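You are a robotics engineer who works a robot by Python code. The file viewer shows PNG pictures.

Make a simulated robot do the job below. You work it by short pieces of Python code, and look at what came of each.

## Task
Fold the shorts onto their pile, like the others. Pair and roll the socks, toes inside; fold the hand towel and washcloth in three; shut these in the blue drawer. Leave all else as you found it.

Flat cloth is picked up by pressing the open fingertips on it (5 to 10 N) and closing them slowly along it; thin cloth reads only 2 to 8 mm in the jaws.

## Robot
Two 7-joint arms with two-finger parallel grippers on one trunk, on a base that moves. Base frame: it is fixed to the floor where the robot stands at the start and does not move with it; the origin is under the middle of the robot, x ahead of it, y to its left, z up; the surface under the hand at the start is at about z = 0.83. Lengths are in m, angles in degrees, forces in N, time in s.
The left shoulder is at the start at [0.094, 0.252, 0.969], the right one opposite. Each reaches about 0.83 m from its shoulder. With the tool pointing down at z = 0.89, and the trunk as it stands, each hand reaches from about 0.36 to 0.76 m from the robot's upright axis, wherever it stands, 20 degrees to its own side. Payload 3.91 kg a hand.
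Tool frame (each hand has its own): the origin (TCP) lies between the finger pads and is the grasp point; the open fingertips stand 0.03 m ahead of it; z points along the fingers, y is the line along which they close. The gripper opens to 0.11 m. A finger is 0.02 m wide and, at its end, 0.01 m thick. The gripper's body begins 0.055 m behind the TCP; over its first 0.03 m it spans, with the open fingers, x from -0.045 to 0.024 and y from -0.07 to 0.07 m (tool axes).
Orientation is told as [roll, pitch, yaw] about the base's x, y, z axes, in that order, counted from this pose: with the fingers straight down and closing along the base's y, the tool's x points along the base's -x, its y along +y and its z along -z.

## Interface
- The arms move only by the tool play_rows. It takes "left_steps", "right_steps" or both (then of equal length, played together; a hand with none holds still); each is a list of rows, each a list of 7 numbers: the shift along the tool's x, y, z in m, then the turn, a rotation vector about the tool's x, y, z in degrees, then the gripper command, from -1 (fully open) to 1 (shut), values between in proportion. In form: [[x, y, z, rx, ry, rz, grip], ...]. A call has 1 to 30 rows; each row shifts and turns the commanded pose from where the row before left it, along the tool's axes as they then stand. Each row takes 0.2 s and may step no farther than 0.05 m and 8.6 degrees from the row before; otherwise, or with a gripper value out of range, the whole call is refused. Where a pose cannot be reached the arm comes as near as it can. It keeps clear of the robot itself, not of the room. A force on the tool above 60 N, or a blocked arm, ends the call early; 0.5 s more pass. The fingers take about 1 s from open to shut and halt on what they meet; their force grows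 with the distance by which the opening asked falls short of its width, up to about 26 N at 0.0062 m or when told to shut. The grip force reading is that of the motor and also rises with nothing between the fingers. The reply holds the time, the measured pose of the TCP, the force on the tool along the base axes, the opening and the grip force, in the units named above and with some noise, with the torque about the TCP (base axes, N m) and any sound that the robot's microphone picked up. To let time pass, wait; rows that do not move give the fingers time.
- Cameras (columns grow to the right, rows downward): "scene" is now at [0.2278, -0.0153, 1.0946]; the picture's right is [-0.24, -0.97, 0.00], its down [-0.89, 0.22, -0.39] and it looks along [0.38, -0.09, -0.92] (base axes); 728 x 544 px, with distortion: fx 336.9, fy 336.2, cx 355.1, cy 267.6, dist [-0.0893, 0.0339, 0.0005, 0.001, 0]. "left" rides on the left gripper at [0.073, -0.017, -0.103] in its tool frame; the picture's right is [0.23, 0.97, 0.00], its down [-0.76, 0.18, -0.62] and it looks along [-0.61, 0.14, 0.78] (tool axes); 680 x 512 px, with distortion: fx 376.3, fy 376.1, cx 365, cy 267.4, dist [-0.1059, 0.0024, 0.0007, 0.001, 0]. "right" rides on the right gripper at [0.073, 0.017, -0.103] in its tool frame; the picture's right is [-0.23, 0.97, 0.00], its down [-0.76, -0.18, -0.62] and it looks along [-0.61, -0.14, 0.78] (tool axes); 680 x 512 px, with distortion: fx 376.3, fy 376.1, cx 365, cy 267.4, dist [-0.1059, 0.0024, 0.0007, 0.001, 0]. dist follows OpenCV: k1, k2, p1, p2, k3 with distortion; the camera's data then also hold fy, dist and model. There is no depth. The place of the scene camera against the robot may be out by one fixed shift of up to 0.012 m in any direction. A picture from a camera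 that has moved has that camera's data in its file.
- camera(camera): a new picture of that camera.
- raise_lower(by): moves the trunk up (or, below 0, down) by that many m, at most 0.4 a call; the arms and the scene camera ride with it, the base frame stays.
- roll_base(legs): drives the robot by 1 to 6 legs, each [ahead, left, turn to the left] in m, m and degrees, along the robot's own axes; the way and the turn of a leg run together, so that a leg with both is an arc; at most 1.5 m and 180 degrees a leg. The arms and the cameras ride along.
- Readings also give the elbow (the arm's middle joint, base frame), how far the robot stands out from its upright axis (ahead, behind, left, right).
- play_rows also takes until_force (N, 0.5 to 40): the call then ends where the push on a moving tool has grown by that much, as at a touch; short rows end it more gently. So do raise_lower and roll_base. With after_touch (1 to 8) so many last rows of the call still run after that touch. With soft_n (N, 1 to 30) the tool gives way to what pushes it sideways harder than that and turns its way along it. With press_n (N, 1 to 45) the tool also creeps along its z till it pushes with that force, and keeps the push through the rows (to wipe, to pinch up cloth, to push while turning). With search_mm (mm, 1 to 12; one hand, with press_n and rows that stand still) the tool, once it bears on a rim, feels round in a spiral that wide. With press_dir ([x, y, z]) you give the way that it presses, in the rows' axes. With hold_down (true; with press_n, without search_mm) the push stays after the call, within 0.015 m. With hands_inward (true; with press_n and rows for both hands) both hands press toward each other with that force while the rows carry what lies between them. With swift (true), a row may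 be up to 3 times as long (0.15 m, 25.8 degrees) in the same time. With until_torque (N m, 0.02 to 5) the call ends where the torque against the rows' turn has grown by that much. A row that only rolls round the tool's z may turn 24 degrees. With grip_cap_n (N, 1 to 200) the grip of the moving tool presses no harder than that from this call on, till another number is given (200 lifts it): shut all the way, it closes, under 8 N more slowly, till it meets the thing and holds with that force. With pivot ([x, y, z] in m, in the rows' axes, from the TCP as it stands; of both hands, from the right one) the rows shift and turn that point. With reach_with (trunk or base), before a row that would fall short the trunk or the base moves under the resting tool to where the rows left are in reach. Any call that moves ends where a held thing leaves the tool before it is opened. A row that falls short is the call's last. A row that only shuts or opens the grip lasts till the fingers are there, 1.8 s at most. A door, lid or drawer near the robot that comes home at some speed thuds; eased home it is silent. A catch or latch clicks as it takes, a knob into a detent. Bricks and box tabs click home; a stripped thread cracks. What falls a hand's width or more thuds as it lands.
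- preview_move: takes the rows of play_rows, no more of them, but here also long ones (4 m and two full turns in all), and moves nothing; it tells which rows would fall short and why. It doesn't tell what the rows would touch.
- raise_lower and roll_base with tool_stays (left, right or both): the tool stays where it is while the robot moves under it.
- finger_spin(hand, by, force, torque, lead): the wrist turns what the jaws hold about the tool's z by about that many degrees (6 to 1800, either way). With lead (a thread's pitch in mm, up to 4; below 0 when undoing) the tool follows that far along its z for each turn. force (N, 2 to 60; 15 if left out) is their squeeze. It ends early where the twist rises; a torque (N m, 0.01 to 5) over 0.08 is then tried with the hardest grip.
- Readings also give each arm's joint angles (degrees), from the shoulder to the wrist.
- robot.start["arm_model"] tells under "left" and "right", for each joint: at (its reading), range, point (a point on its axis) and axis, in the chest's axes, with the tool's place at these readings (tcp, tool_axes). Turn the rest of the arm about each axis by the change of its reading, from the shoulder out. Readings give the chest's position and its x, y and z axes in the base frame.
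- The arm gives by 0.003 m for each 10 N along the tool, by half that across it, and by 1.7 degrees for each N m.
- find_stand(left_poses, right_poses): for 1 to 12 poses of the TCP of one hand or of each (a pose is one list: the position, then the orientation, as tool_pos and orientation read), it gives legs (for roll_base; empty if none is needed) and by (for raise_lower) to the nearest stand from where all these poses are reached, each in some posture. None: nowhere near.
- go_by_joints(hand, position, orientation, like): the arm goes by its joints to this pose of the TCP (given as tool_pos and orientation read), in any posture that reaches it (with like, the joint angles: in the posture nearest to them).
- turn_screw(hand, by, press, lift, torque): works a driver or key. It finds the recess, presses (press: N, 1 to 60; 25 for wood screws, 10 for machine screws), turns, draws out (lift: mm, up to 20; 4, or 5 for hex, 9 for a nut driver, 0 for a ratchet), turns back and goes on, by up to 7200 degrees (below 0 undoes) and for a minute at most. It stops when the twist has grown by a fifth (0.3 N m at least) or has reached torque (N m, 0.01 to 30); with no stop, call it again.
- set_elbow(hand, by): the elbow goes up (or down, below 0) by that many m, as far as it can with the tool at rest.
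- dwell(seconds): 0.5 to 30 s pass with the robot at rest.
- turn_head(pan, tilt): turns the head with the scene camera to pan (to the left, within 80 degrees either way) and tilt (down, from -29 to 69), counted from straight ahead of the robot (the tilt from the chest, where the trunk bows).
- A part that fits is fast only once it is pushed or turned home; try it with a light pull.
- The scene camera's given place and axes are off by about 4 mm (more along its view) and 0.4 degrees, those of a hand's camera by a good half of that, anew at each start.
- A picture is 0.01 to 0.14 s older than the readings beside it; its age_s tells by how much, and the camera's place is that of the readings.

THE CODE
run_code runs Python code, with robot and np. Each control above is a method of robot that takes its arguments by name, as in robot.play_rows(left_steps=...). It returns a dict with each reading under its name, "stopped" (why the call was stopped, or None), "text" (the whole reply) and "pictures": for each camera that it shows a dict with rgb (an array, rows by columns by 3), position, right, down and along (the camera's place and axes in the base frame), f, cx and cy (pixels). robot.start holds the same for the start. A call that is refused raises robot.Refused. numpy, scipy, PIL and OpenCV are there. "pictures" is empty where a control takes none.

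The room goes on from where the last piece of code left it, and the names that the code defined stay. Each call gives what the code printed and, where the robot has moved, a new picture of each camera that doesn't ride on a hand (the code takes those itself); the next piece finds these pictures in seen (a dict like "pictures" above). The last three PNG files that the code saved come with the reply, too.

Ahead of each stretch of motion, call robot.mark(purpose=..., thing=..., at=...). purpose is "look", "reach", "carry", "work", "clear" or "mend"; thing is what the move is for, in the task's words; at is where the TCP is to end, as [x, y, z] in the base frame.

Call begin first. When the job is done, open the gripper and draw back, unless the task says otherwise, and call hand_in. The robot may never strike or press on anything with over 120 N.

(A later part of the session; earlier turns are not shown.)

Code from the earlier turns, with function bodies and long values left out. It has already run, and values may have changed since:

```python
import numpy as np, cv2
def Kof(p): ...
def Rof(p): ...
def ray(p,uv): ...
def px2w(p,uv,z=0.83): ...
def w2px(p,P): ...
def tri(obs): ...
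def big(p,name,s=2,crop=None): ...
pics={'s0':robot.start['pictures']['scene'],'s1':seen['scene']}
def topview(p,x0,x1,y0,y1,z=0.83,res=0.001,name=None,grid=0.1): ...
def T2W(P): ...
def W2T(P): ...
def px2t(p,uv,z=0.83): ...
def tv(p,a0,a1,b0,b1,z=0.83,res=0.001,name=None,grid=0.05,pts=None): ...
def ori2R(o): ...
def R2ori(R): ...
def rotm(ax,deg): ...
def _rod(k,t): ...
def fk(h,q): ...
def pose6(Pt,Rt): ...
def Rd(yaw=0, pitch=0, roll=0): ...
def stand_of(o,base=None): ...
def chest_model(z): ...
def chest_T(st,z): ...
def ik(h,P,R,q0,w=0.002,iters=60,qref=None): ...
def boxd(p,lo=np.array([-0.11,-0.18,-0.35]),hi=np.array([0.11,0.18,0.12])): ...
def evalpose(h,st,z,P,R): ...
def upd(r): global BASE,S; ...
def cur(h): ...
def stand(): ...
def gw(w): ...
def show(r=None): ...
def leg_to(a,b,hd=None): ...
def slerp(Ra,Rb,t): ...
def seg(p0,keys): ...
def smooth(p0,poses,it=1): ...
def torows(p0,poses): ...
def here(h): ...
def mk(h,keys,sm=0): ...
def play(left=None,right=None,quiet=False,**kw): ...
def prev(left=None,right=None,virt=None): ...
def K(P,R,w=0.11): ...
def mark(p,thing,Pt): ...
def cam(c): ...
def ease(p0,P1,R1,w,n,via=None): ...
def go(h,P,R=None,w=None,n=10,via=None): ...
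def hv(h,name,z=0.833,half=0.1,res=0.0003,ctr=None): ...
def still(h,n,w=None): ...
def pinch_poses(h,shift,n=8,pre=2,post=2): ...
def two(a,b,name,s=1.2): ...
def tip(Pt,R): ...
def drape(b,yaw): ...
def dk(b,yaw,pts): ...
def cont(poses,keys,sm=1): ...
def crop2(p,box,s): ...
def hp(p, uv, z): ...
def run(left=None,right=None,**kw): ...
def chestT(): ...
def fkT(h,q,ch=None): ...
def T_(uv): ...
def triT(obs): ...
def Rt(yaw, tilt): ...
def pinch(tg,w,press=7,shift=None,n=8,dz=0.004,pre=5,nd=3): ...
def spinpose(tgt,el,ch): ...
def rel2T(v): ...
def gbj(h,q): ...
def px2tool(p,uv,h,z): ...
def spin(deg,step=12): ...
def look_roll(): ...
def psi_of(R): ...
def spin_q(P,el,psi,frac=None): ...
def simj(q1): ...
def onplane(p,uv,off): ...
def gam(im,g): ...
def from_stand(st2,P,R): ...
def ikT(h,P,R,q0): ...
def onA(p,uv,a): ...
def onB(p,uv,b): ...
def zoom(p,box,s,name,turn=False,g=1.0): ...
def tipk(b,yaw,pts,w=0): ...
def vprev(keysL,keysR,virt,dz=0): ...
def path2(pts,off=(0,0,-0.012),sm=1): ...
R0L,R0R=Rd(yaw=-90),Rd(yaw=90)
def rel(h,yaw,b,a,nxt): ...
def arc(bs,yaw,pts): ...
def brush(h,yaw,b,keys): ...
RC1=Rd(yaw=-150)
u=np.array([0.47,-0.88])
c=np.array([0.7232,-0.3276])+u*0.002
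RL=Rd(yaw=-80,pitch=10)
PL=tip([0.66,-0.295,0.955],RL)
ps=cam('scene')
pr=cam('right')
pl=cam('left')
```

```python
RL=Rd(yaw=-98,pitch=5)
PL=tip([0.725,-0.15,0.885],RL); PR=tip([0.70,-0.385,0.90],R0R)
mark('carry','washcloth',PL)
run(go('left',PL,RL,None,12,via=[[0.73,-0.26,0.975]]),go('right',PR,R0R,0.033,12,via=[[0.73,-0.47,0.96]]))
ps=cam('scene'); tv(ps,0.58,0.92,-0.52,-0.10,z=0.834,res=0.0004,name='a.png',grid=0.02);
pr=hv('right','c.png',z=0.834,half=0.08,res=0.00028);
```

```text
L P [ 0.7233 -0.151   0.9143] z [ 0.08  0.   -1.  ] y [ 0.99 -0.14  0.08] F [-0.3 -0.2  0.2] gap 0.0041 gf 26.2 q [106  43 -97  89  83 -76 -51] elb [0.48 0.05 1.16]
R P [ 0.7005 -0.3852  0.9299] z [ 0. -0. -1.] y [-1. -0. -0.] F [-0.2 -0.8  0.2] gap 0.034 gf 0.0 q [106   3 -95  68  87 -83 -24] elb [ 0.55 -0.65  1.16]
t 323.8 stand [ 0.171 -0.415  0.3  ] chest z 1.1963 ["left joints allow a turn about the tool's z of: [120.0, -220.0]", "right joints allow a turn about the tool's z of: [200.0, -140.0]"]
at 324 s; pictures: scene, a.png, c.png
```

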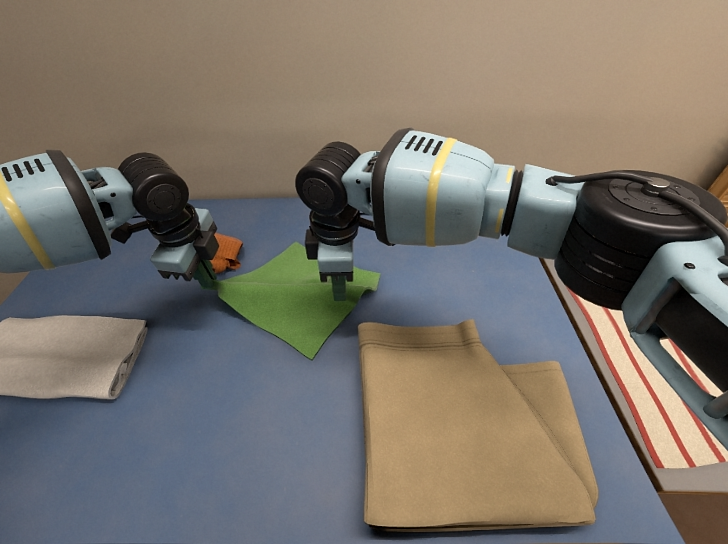

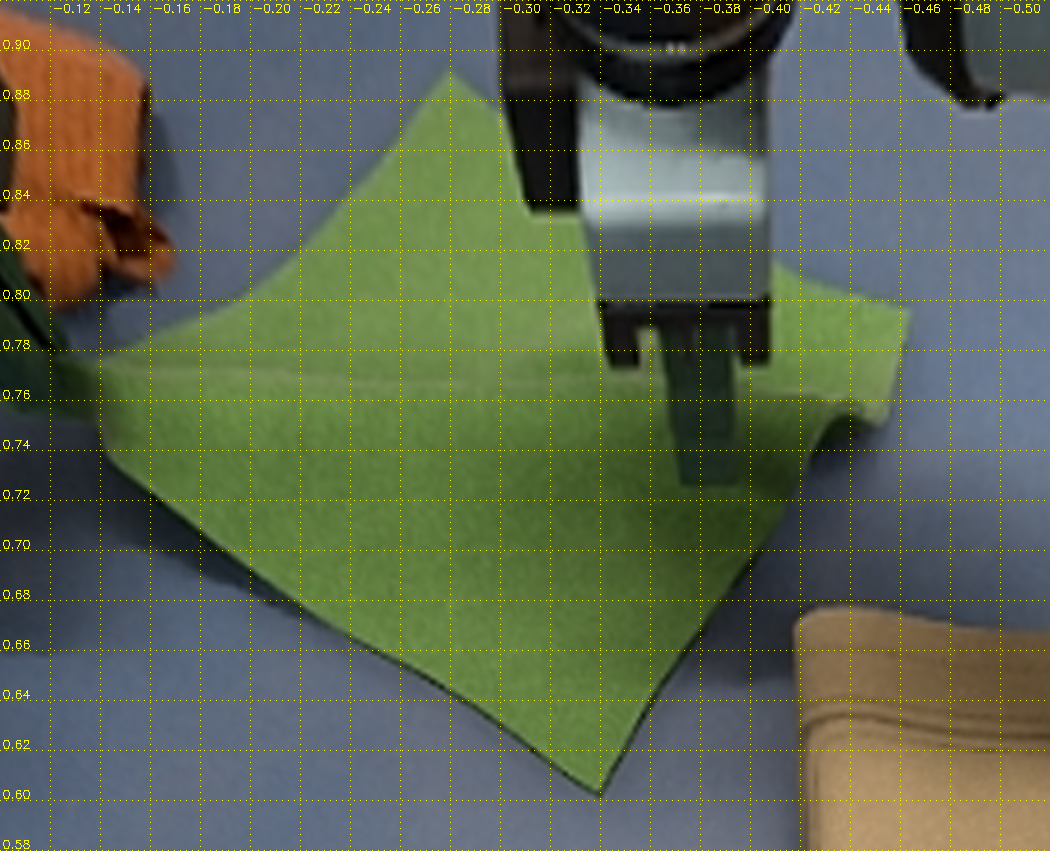

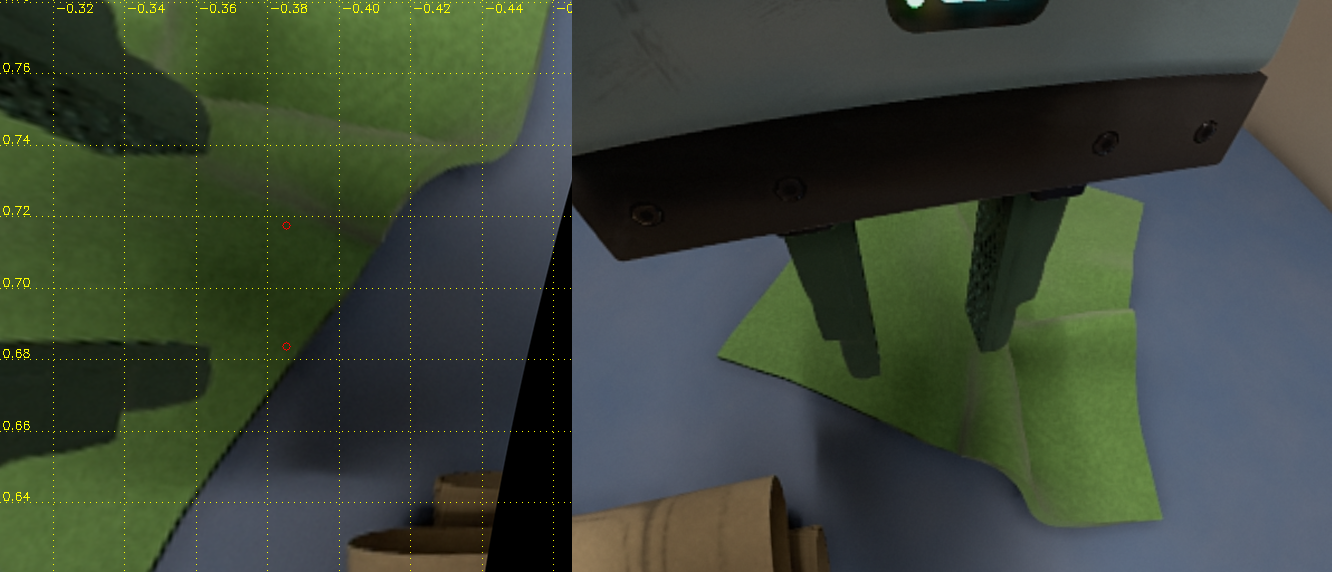

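```python
sc_=572/512
C2=px2t(pr,[T_(((718-572)/sc_,355/sc_))],0.833)[0]; print(C2, px2t(ps,[[313,359]],0.833))
e1=px2t(pr,[T_(((790-572)/sc_,380/sc_))],0.833)[0]; e2=px2t(pr,[T_(((790-572)/sc_,262/sc_))],0.833)[0]
u=(e1-C2)[:2]; u/=np.linalg.norm(u); v=(e2-C2)[:2]; v/=np.linalg.norm(v); print(u,v)
c=C2[:2]+u*0.023+v*0.017; yw=90+np.degrees(np.arctan2(u[1],u[0])); print(c,yw)
RC2=Rd(yaw=yw)
mark('reach','washcloth',[c[0],c[1],0.865])
run(None,go('right',tip([c[0],c[1],0.85],RC2),RC2,0.031,8,via=[[c[0]+0.01,c[1]-0.005,0.925]]))
hv('right','c.png',z=0.834,half=0.06,res=0.00022);
```

```text
[ 0.5997 -0.3339  0.833 ] [[ 0.6038 -0.3418  0.833 ]]
[ 0.8608 -0.5089] [0.583  0.8125]
[ 0.6294 -0.3318] 59.41196272058409
L P [ 0.7232 -0.1504  0.9141] z [ 0.09 -0.   -1.  ] y [ 0.99 -0.14  0.09] F [-0.3 -0.3  0. ] gap 0.0041 gf 26.3 q [106  44 -97  89  83 -76 -51] elb [0.48 0.05 1.16]
R P [ 0.6289 -0.3311  0.8805] z [-0.    0.01 -1.  ] y [-0.86  0.51  0.01] F [-0.3 -0.5  0.2] gap 0.0309 gf 0.1 q [101  -2 -98  76  82 -80  20] elb [ 0.54 -0.62  1.13]
t 325.9 stand [ 0.171 -0.415  0.3  ] chest z 1.1955 ["right joints allow a turn about the tool's z of: [150.0, -190.0]"]
at 326 s; pictures: scene, c.png
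```

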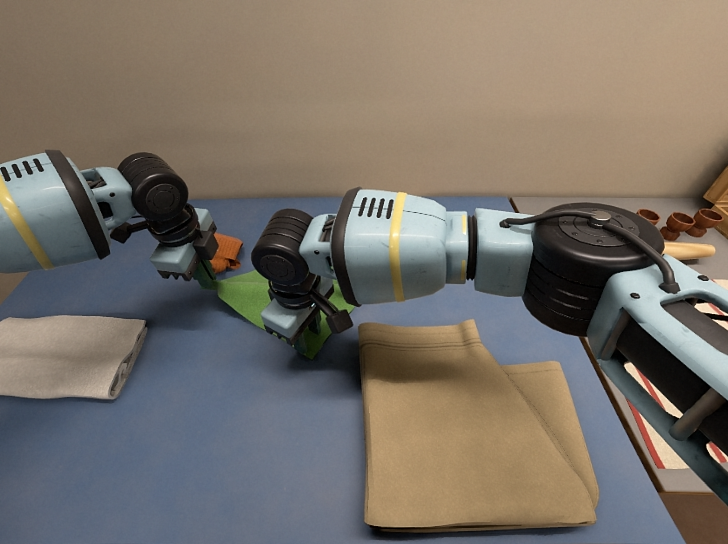

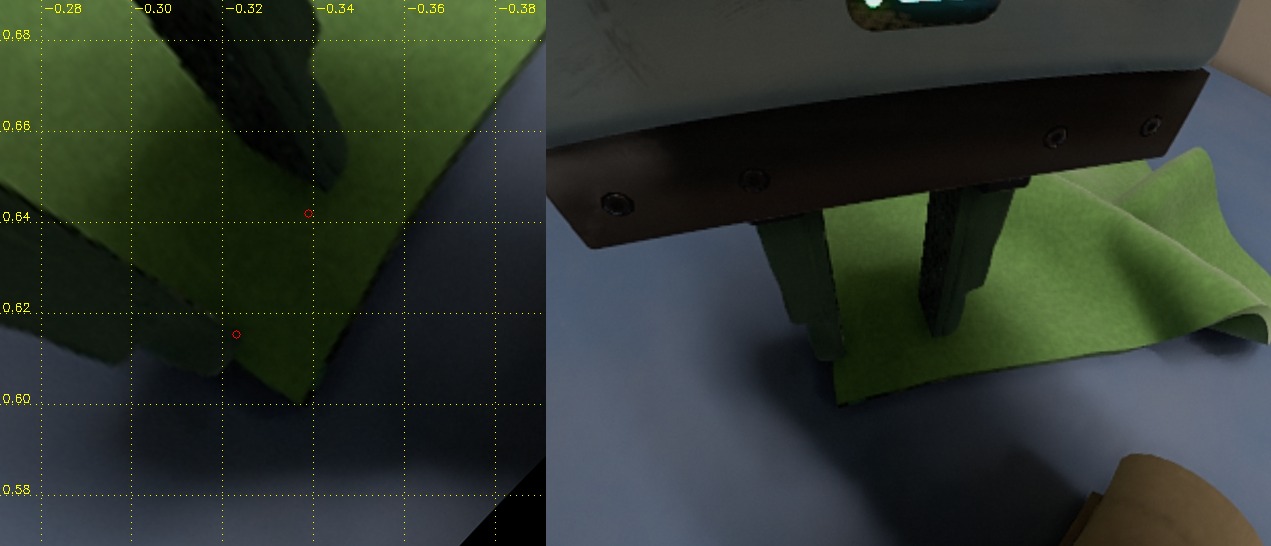

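```python
c=np.array([0.6289,-0.3311])+u*0.002-v*0.002
r=pinch({'right':([c[0],c[1],0.836],RC2)},0.031,press=7,n=7,dz=0.002,pre=4,nd=2)
pl=cam('left'); pr=cam('right')
two({'rgb':(255*(pl['rgb']/255.)**0.7).astype(np.uint8)},{'rgb':(255*(pr['rgb']/255.)**0.7).astype(np.uint8)},'h.png')
print(np.linalg.norm(cur('left')[0]-cur('right')[0]))
```

```text
L P [ 0.7229 -0.1507  0.9146] z [ 0.09  0.   -1.  ] y [ 0.99 -0.14  0.09] F [-0.4 -0.4  0.1] gap 0.0041 gf 26.1 q [106  44 -97  89  83 -76 -51] elb [0.48 0.05 1.16]
R P [ 0.6303 -0.3334  0.8664] z [ 0.  0. -1.] y [-0.86  0.51 -0.  ] F [ 0.6 -1.9  8.8] gap 0.0041 gf 26.2 q [100  -2 -99  75  81 -79  19] elb [ 0.54 -0.62  1.12]
t 330.1 stand [ 0.171 -0.415  0.3  ] chest z 1.1956 ["right joints allow a turn about the tool's z of: [180.0, -190.0]"]
0.21044279507742716
at 330 s; pictures: scene, h.png
```

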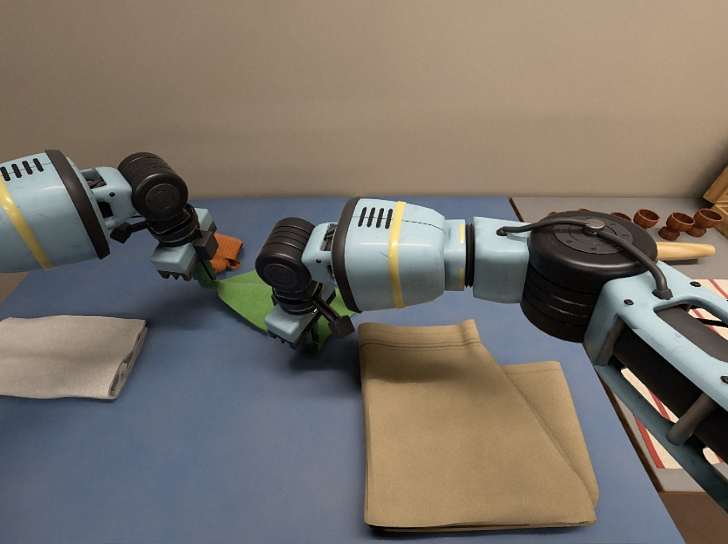

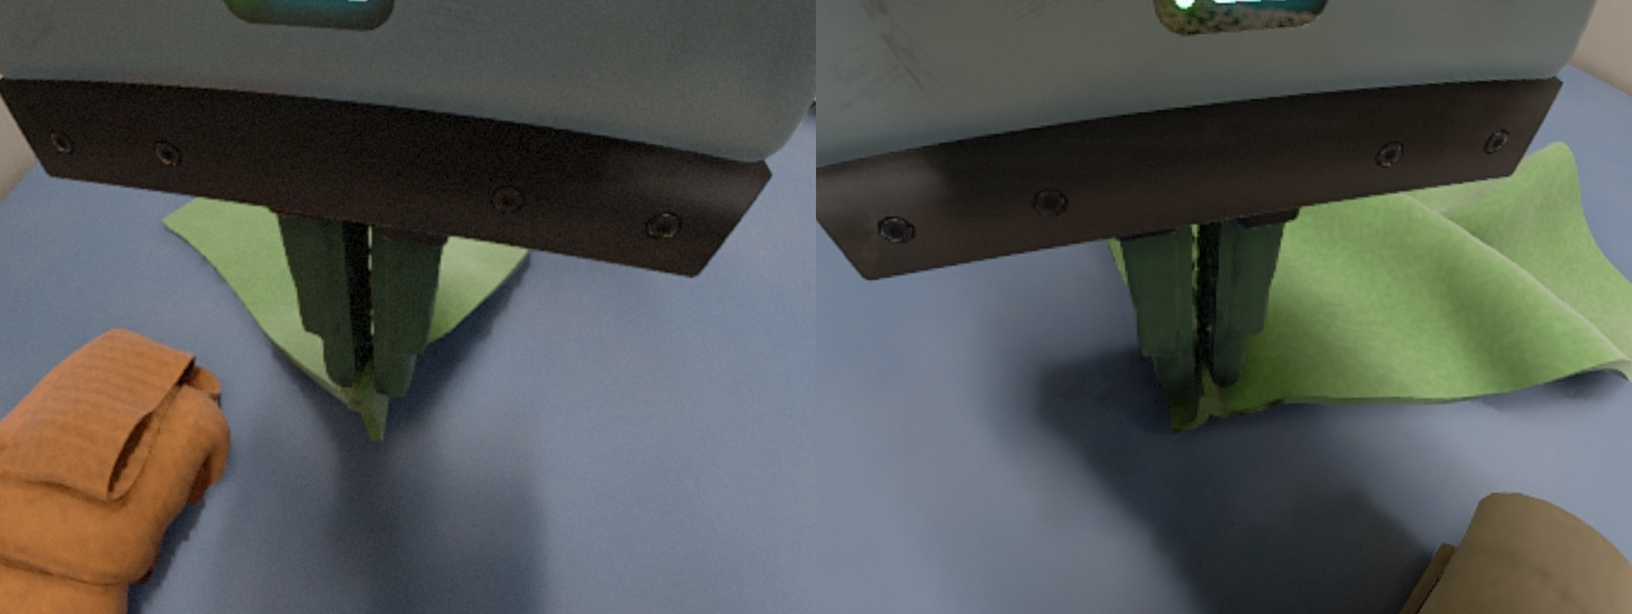

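```python
RL=Rd(yaw=-90,pitch=35); RR=Rd(yaw=90,pitch=35)
st=stand()
PL=tip([0.60,st[1]+0.1045,1.15],RL); PR=tip([0.60,st[1]-0.1045,1.15],RR)
L=go('left',PL,RL,None,16,via=[[0.70,-0.13,1.07],[0.64,-0.17,1.19]]); R_=go('right',PR,RR,None,16,via=[[0.64,-0.335,1.05],[0.63,-0.38,1.19]])
d=[np.linalg.norm((l[0]+0.03*l[1][:,2])-(r[0]+0.03*r[1][:,2])) for l,r in zip(L,R_)]; print(np.round(d,3))
# keep the grips at most 0.21 apart
for i in range(len(L)):
    tl=L[i][0]+0.03*L[i][1][:,2]; tr=R_[i][0]+0.03*R_[i][1][:,2]; e=(tl-tr)/d[i]; x=(d[i]-0.209)/2
    L[i]=(L[i][0]-e*x,L[i][1],L[i][2]); R_[i]=(R_[i][0]+e*x,R_[i][1],R_[i][2])
print(np.round([r[0] for r in R_],3))
mark('carry','washcloth',PL)
run(L,R_)
ps=cam('scene')
```

```text
[0.212 0.212 0.212 0.211 0.211 0.209 0.208 0.205 0.203 0.201 0.201 0.202 0.204 0.206 0.208 0.209]
[[ 0.632 -0.332  0.882]
 [ 0.632 -0.333  0.902]
 [ 0.633 -0.334  0.925]
 [ 0.634 -0.337  0.951]
 [ 0.634 -0.341  0.98 ]
 [ 0.633 -0.346  1.01 ]
 [ 0.632 -0.355  1.041]
 [ 0.63  -0.366  1.072]
 [ 0.627 -0.381  1.101]
 [ 0.622 -0.399  1.127]
 [ 0.616 -0.421  1.148]
 [ 0.609 -0.444  1.163]
 [ 0.601 -0.467  1.172]
 [ 0.594 -0.488  1.175]
 [ 0.588 -0.506  1.176]
 [ 0.583 -0.52   1.175]]
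L P [ 0.5833 -0.3096  1.1751] z [ 0.57 -0.   -0.82] y [0.82 0.   0.57] F [-0.8 -0.2 -0.1] gap 0.0041 gf 25.5 q [134  34 -85 129  82 -95   5] elb [ 0.48 -0.    1.31]
R P [ 0.5824 -0.5175  1.1725] z [ 0.57 -0.   -0.82] y [-0.82 -0.   -0.57] F [ 0.3 -0.6  0.7] gap 0.0041 gf 25.8 q [132  34 -83 129  81 -97   4] elb [ 0.49 -0.82  1.3 ]
t 333.8 stand [ 0.171 -0.415  0.3  ] chest z 1.1967 ["left joints allow a turn about the tool's z of: [170.0, -170.0]", "right joints allow a turn about the tool's z of: [170.0, -170.0]"]
at 334 s; pictures: scene
```

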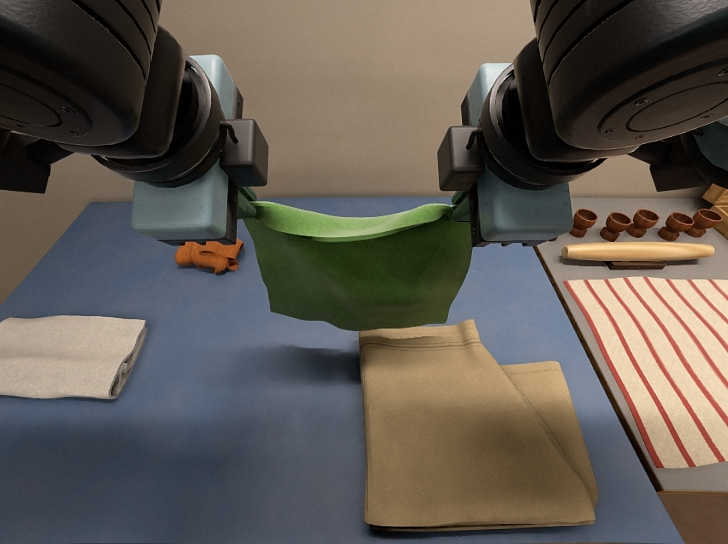

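```python
pl=cam('left'); pr=cam('right')
print(np.round(onA(ps,[[270,311],[320,322],[358,331],[447,323]],0.60),3))
mark('carry','washcloth',[0.385,-0.12,1.175])
upd(robot.roll_base(legs=[leg_to(-0.028,-0.225,0)])); show()
pl=cam('left'); pr=cam('right'); ps=cam('scene'); pics['s14']=ps
two({'rgb':(255*(pl['rgb']/255.)**0.7).astype(np.uint8)},{'rgb':(255*(pr['rgb']/255.)**0.7).astype(np.uint8)},'h.png')
zoom(ps,(220,180,500,360),4,'a.png',g=0.7)
```

```text
[[ 0.6   -0.297  0.981]
 [ 0.6   -0.363  0.954]
 [ 0.6   -0.417  0.93 ]
 [ 0.6   -0.543  0.95 ]]
L P [ 0.3898 -0.1173  1.1755] z [ 0.57 -0.   -0.82] y [ 0.82 -0.    0.57] F [-0.6 -0.1  0.3] gap 0.0041 gf 26.0 q [134  34 -85 129  82 -95   5] elb [0.29 0.19 1.31]
R P [ 0.3894 -0.326   1.1729] z [ 0.57 -0.01 -0.82] y [-0.82  0.   -0.57] F [-0.6 -0.6  0.2] gap 0.0041 gf 26.2 q [132  34 -83 129  81 -97   4] elb [ 0.29 -0.63  1.3 ]
t 339.9 stand [-0.021 -0.218 -0.3  ] chest z 1.1968 []
at 341 s; pictures: scene, h.png, a.png
```

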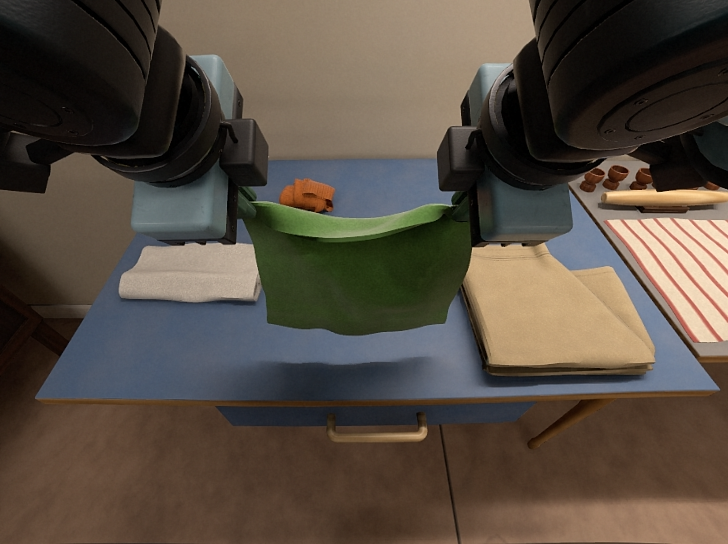

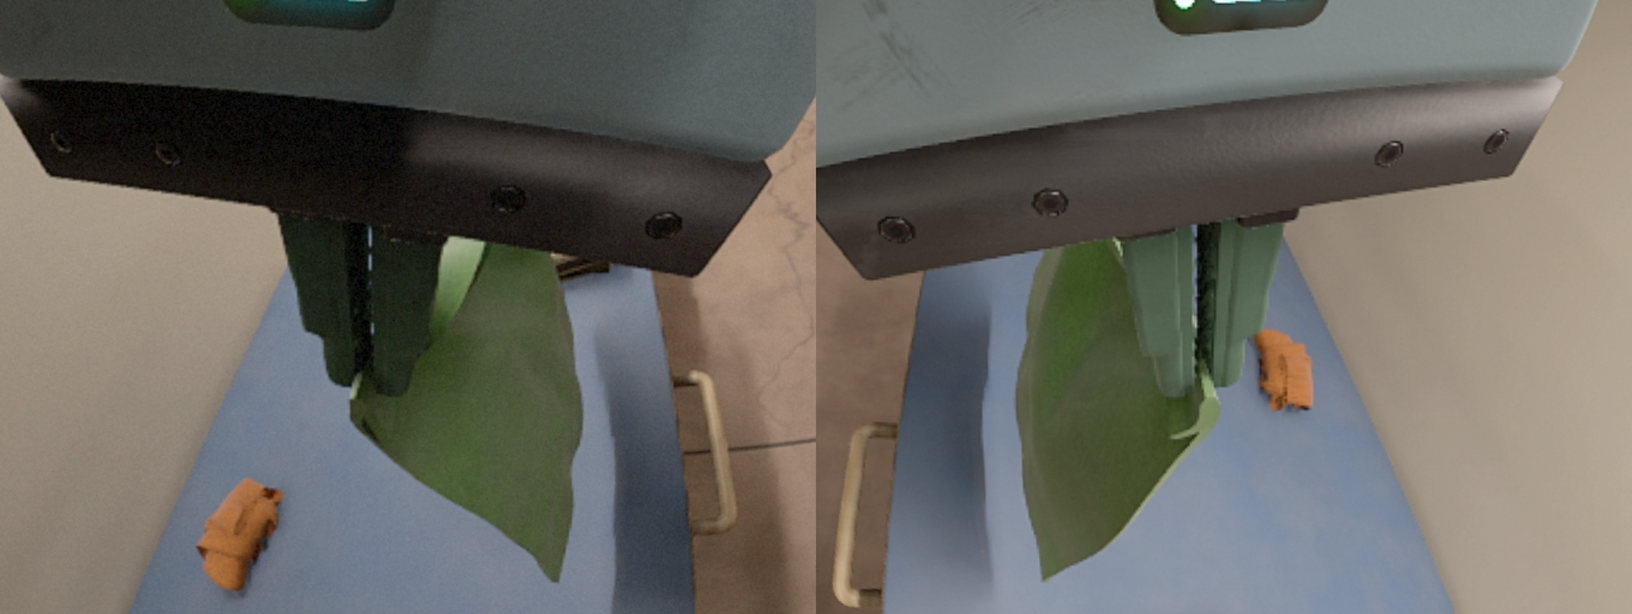

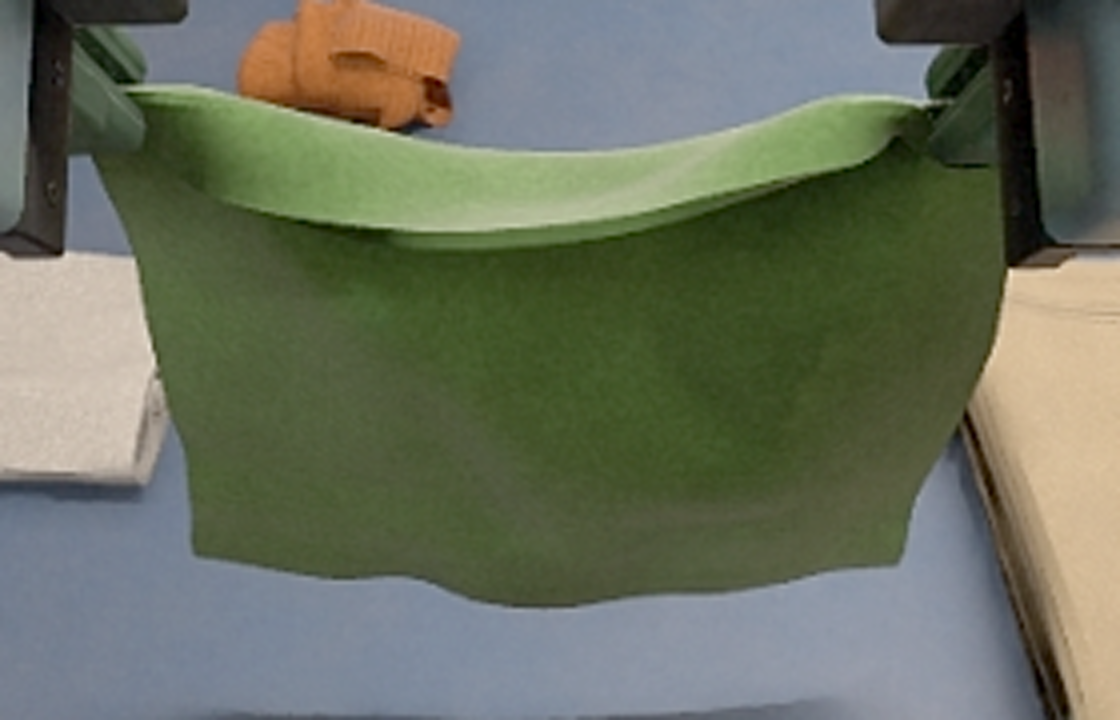

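```python
pics['l14']=pl; pics['r14']=pr
print(triT([(ps,(268,323)),(pl,T_((464.5,485)))]))
print(triT([(ps,(446,322)),(pr,T_((189,484)))]))
zoom(ps,(200,390,560,460),4,'a.png',g=0.7)
zoom(pl,(520,280,660,470),5,'b.png',turn=True,g=0.7)
zoom(pr,(0,330,120,512),5,'c.png',turn=True,g=0.7)
```

```text
(array([ 0.4128, -0.0923,  0.9383]), [array([-1.1,  1.5]), array([2.9, 2.6])])
(array([ 0.4285, -0.3569,  0.9252]), [array([-1.6, -2.4]), array([ 4.7, -3.7])])
at 341 s; pictures: a.png, b.png, c.png
```

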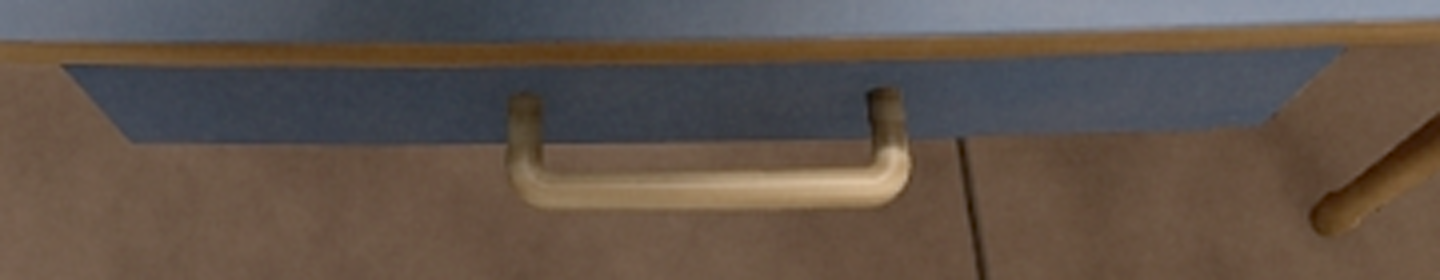

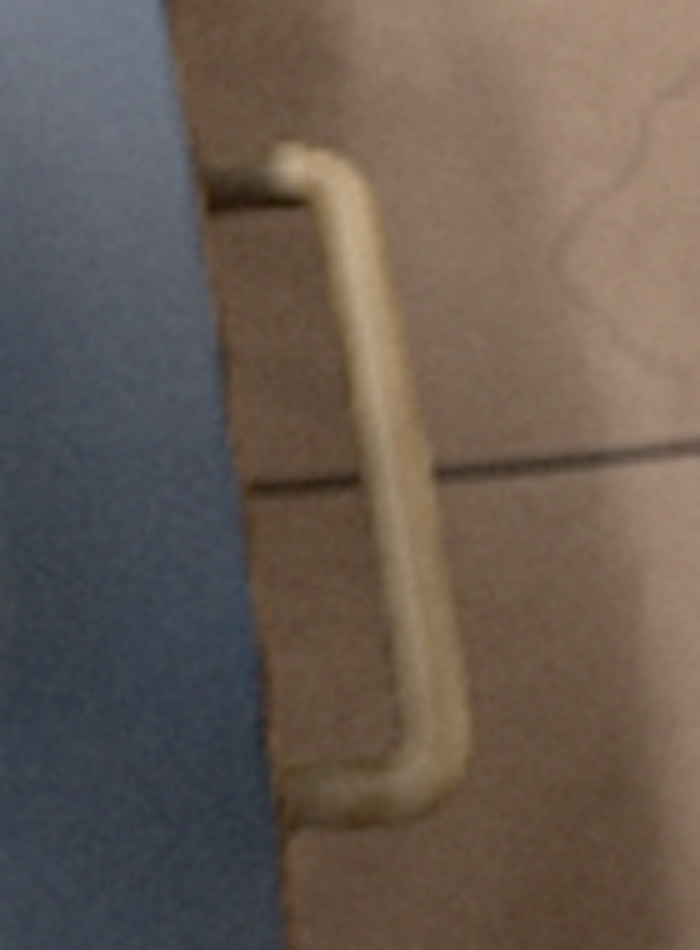

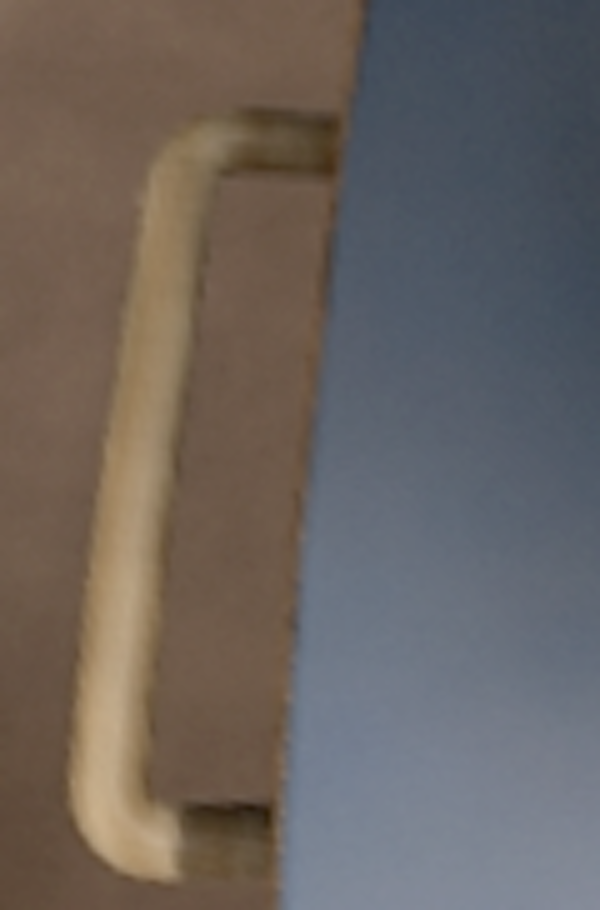

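```python
HL=triT([(ps,(331,438)),(pl,T_((608,438))),(pr,T_((37,358.4)))]); HR=triT([(ps,(423.7,436.5)),(pl,T_((587.6,314.4))),(pr,T_((20,498)))]); print(HL,HR)
bc=-0.222; bL,bR=bc+0.107,bc-0.107
L,R_=path2([(0.375,1.062,28,5),(0.40,1.038,27,1),(0.475,0.982,24,4)],off=(0,0,0),sm=1)
mark('work','washcloth',L[-1][0])
run(L,R_)
ps=cam('scene'); tv(ps,0.33,0.60,-0.42,-0.02,z=0.833,res=0.0004,name='a.png',grid=0.02)
pl=cam('left'); pr=cam('right')
two({'rgb':(255*(pl['rgb']/255.)**0.7).astype(np.uint8)},{'rgb':(255*(pr['rgb']/255.)**0.7).astype(np.uint8)},'h.png')
```

```text
(array([ 0.3111, -0.1767,  0.7376]), [array([-1.2, -1. ]), array([2. , 0.5]), array([ 3.5, -1.1])]) (array([ 0.3109, -0.3353,  0.7382]), [array([-2.1, -0.4]), array([2.5, 0.9]), array([ 3.7, -2. ])])
L P [ 0.4629 -0.1152  1.0088] z [ 0.41 -0.   -0.91] y [ 0.91 -0.    0.41] F [-0.9 -0.6 -0.3] gap 0.0041 gf 26.7 q [116  33 -97 116  68 -82  -4] elb [0.32 0.19 1.21]
R P [ 0.4632 -0.3291  1.0089] z [ 0.41  0.   -0.91] y [-0.91 -0.   -0.41] F [-0.3 -0.3  0.6] gap 0.0041 gf 25.6 q [114  33 -95 116  67 -83  -5] elb [ 0.32 -0.63  1.2 ]
t 344.2 stand [-0.021 -0.218 -0.3  ] chest z 1.1966 ["left joints allow a turn about the tool's z of: [170.0, -200.0]", "right joints allow a turn about the tool's z of: [200.0, -170.0]"]
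at 345 s; pictures: scene, a.png, h.png
```

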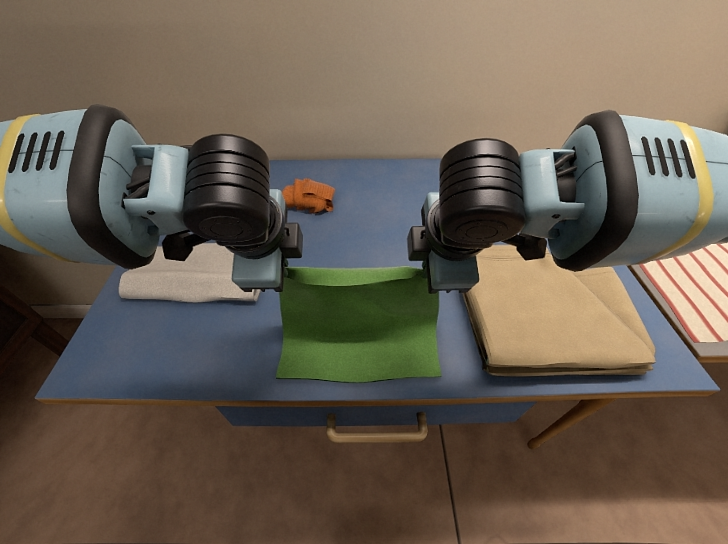

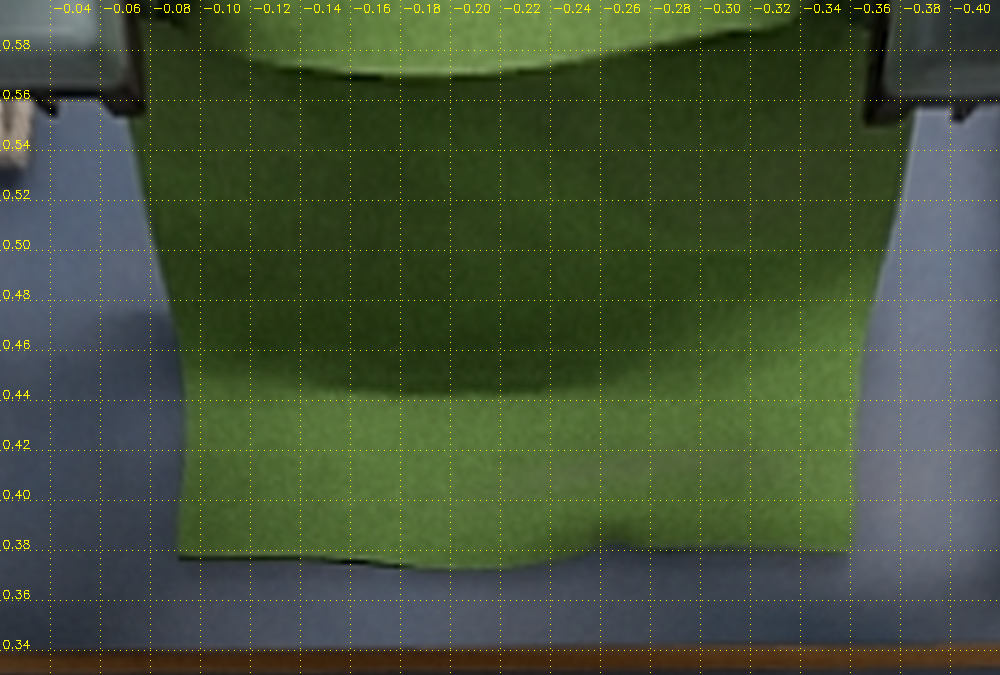

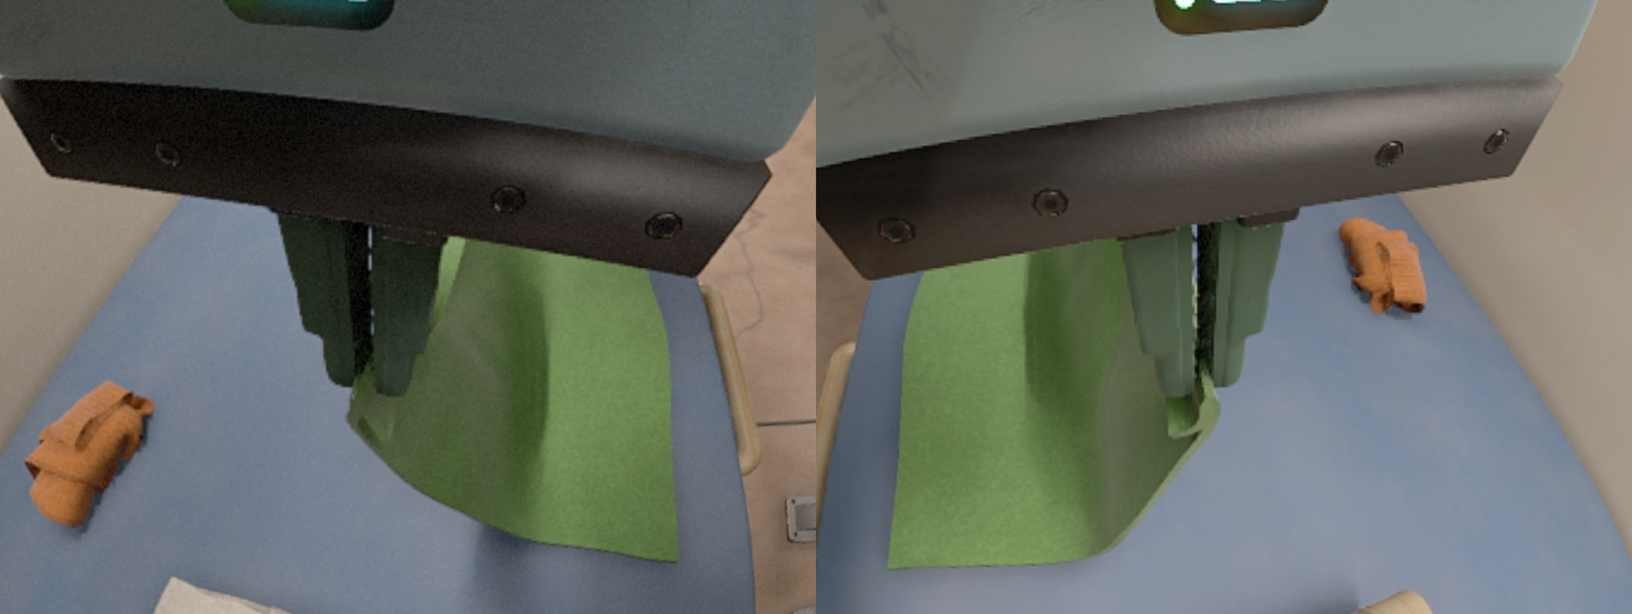

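```python
def arc2(bc,pts):
    L=mk('left',[(tip([a,bc+hw,z],Rd(yaw=-90,pitch=p)),Rd(yaw=-90,pitch=p),0,n) for a,z,p,hw,n in pts],1)
    R_=mk('right',[(tip([a,bc-hw,z],Rd(yaw=90,pitch=p)),Rd(yaw=90,pitch=p),0,n) for a,z,p,hw,n in pts],1)
    return L,R_
bc=-0.2245
L,R_=arc2(bc,[(0.553,0.903,22,0.110,4),(0.545,0.893,20,0.111,1),(0.525,0.882,12,0.112,2),(0.507,0.868,-2,0.1125,3)])
mark('work','washcloth',L[-1][0])
run(L,R_)
ps=cam('scene'); tv(ps,0.35,0.62,-0.42,-0.02,z=0.838,res=0.0004,name='a.png',grid=0.02)
pl=cam('left'); pr=cam('right')
two({'rgb':(255*(pl['rgb']/255.)**0.7).astype(np.uint8)},{'rgb':(255*(pr['rgb']/255.)**0.7).astype(np.uint8)},'h.png')
```

```text
L P [ 0.5076 -0.1121  0.8986] z [-0.04 -0.   -1.  ] y [ 1.   -0.   -0.04] F [-0.4 -2.9 -0.1] gap 0.0041 gf 26.2 q [105  23 -99  82  88 -80 -30] elb [0.34 0.13 1.15]
R P [ 0.5074 -0.337   0.898 ] z [-0.04  0.01 -1.  ] y [-1.   -0.01  0.04] F [-0.1  2.5  0.9] gap 0.0041 gf 26.3 q [104  24 -96  83  87 -81 -32] elb [ 0.33 -0.58  1.14]
t 347.5 stand [-0.021 -0.218 -0.3  ] chest z 1.1958 ["left joints allow a turn about the tool's z of: [140.0, -200.0]", "right joints allow a turn about the tool's z of: [200.0, -140.0]"]
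at 347 s; pictures: scene, a.png, h.png
```

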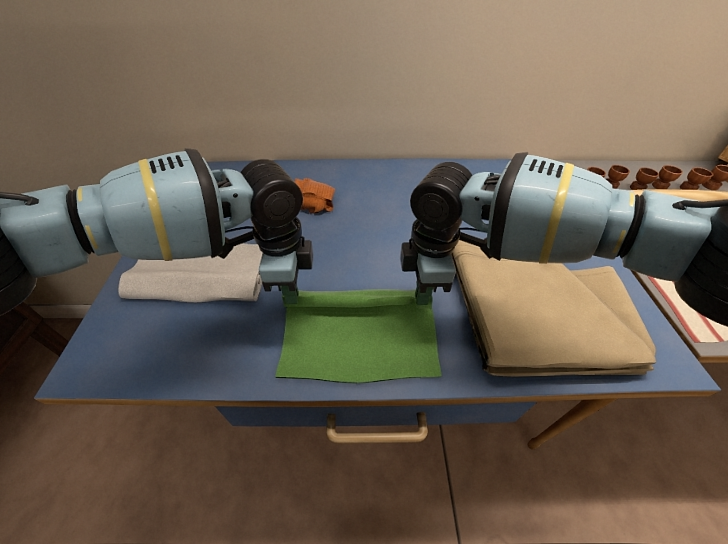

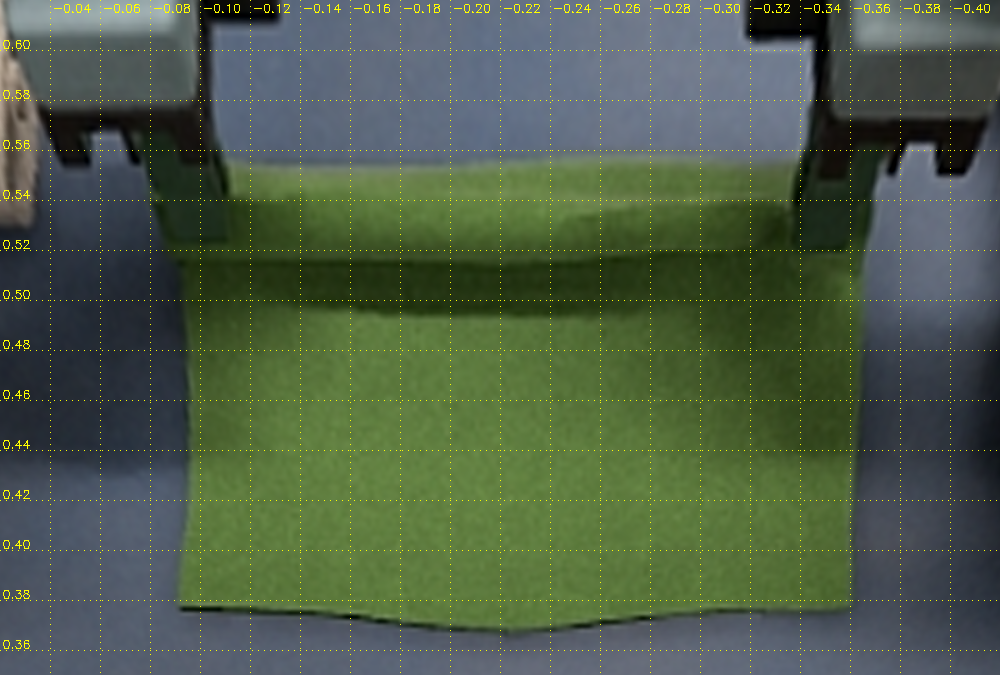

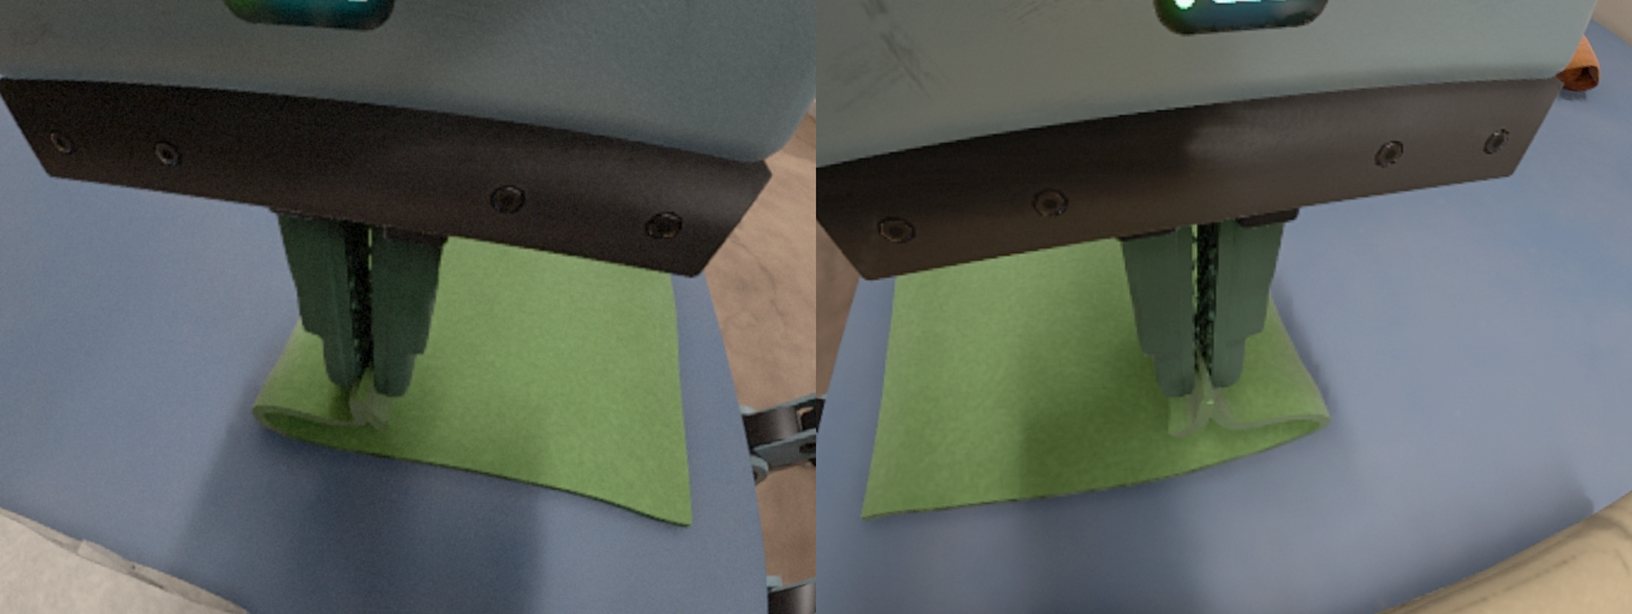

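```python
def rel2(h,yaw,b,a,z):
    R1=Rd(yaw=yaw,pitch=-2); R2=Rd(yaw=yaw,pitch=0)
    po=mk(h,[(tip([a,b,z],R1),R1,0,3)])
    return cont(po,[(tip([a-0.015,b,z-0.001],R2),R2,0.042,4)],0)
L=rel2('left',-90,bc+0.112,0.504,0.8375); R_=rel2('right',90,bc-0.112,0.504,0.8405)
mark('work','washcloth',L[-1][0]); run(L,R_)
PL=tip([0.402,-0.110,0.862],R0L); PR=tip([0.402,-0.341,0.862],R0R)
mark('reach','washcloth',PL)
L=go('left',PL,R0L,0.031,8,via=[[0.483,-0.112,0.925],[0.42,-0.11,0.92]]); R_=go('right',PR,R0R,0.031,8,via=[[0.483,-0.337,0.925],[0.42,-0.341,0.92]])
run(L,R_)
ps=cam('scene'); tv(ps,0.35,0.62,-0.42,-0.02,z=0.838,res=0.0004,name='a.png',grid=0.02)
hv('left','b.png',z=0.834,half=0.07,res=0.00025); hv('right','c.png',z=0.834,half=0.07,res=0.00025);
```

```text
L P [ 0.4889 -0.1113  0.866 ] z [ 0.    0.01 -1.  ] y [1.   0.01 0.  ] F [0.4 0.1 1. ] gap 0.0418 gf 0.1 q [ 102   24 -101   87   82  -76  -25] elb [0.33 0.14 1.14]
R P [ 0.4897 -0.3372  0.8701] z [ 0.01 -0.01 -1.  ] y [-1.    0.01 -0.01] F [ 0.4 -0.8  2.5] gap 0.0422 gf 0.7 q [102  26 -99  88  81 -77 -26] elb [ 0.33 -0.59  1.13]
t 349.3 stand [-0.021 -0.218 -0.3  ] chest z 1.1965 ["left joints allow a turn about the tool's z of: [140.0, -200.0]", "right joints allow a turn about the tool's z of: [200.0, -140.0]"]
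L P [ 0.4017 -0.11    0.8924] z [ 0.  0. -1.] y [ 1. -0.  0.] F [-0.  -0.1  0.2] gap 0.0316 gf 0.1 q [ 104   31 -101  110   80  -78  -10] elb [0.32 0.18 1.15]
R P [ 0.4014 -0.3408  0.8917] z [-0.01  0.   -1.  ] y [-1.    0.01  0.01] F [ 0.2 -0.8  0.4] gap 0.0303 gf 0.0 q [ 103   33 -100  110   79  -80  -12] elb [ 0.31 -0.63  1.14]
t 351.5 stand [-0.021 -0.218 -0.3  ] chest z 1.1969 ["left joints allow a turn about the tool's z of: [160.0, -180.0]", "right joints allow a turn about the tool's z of: [200.0, -160.0]"]
at 352 s; pictures: scene, a.png, b.png, c.png
```

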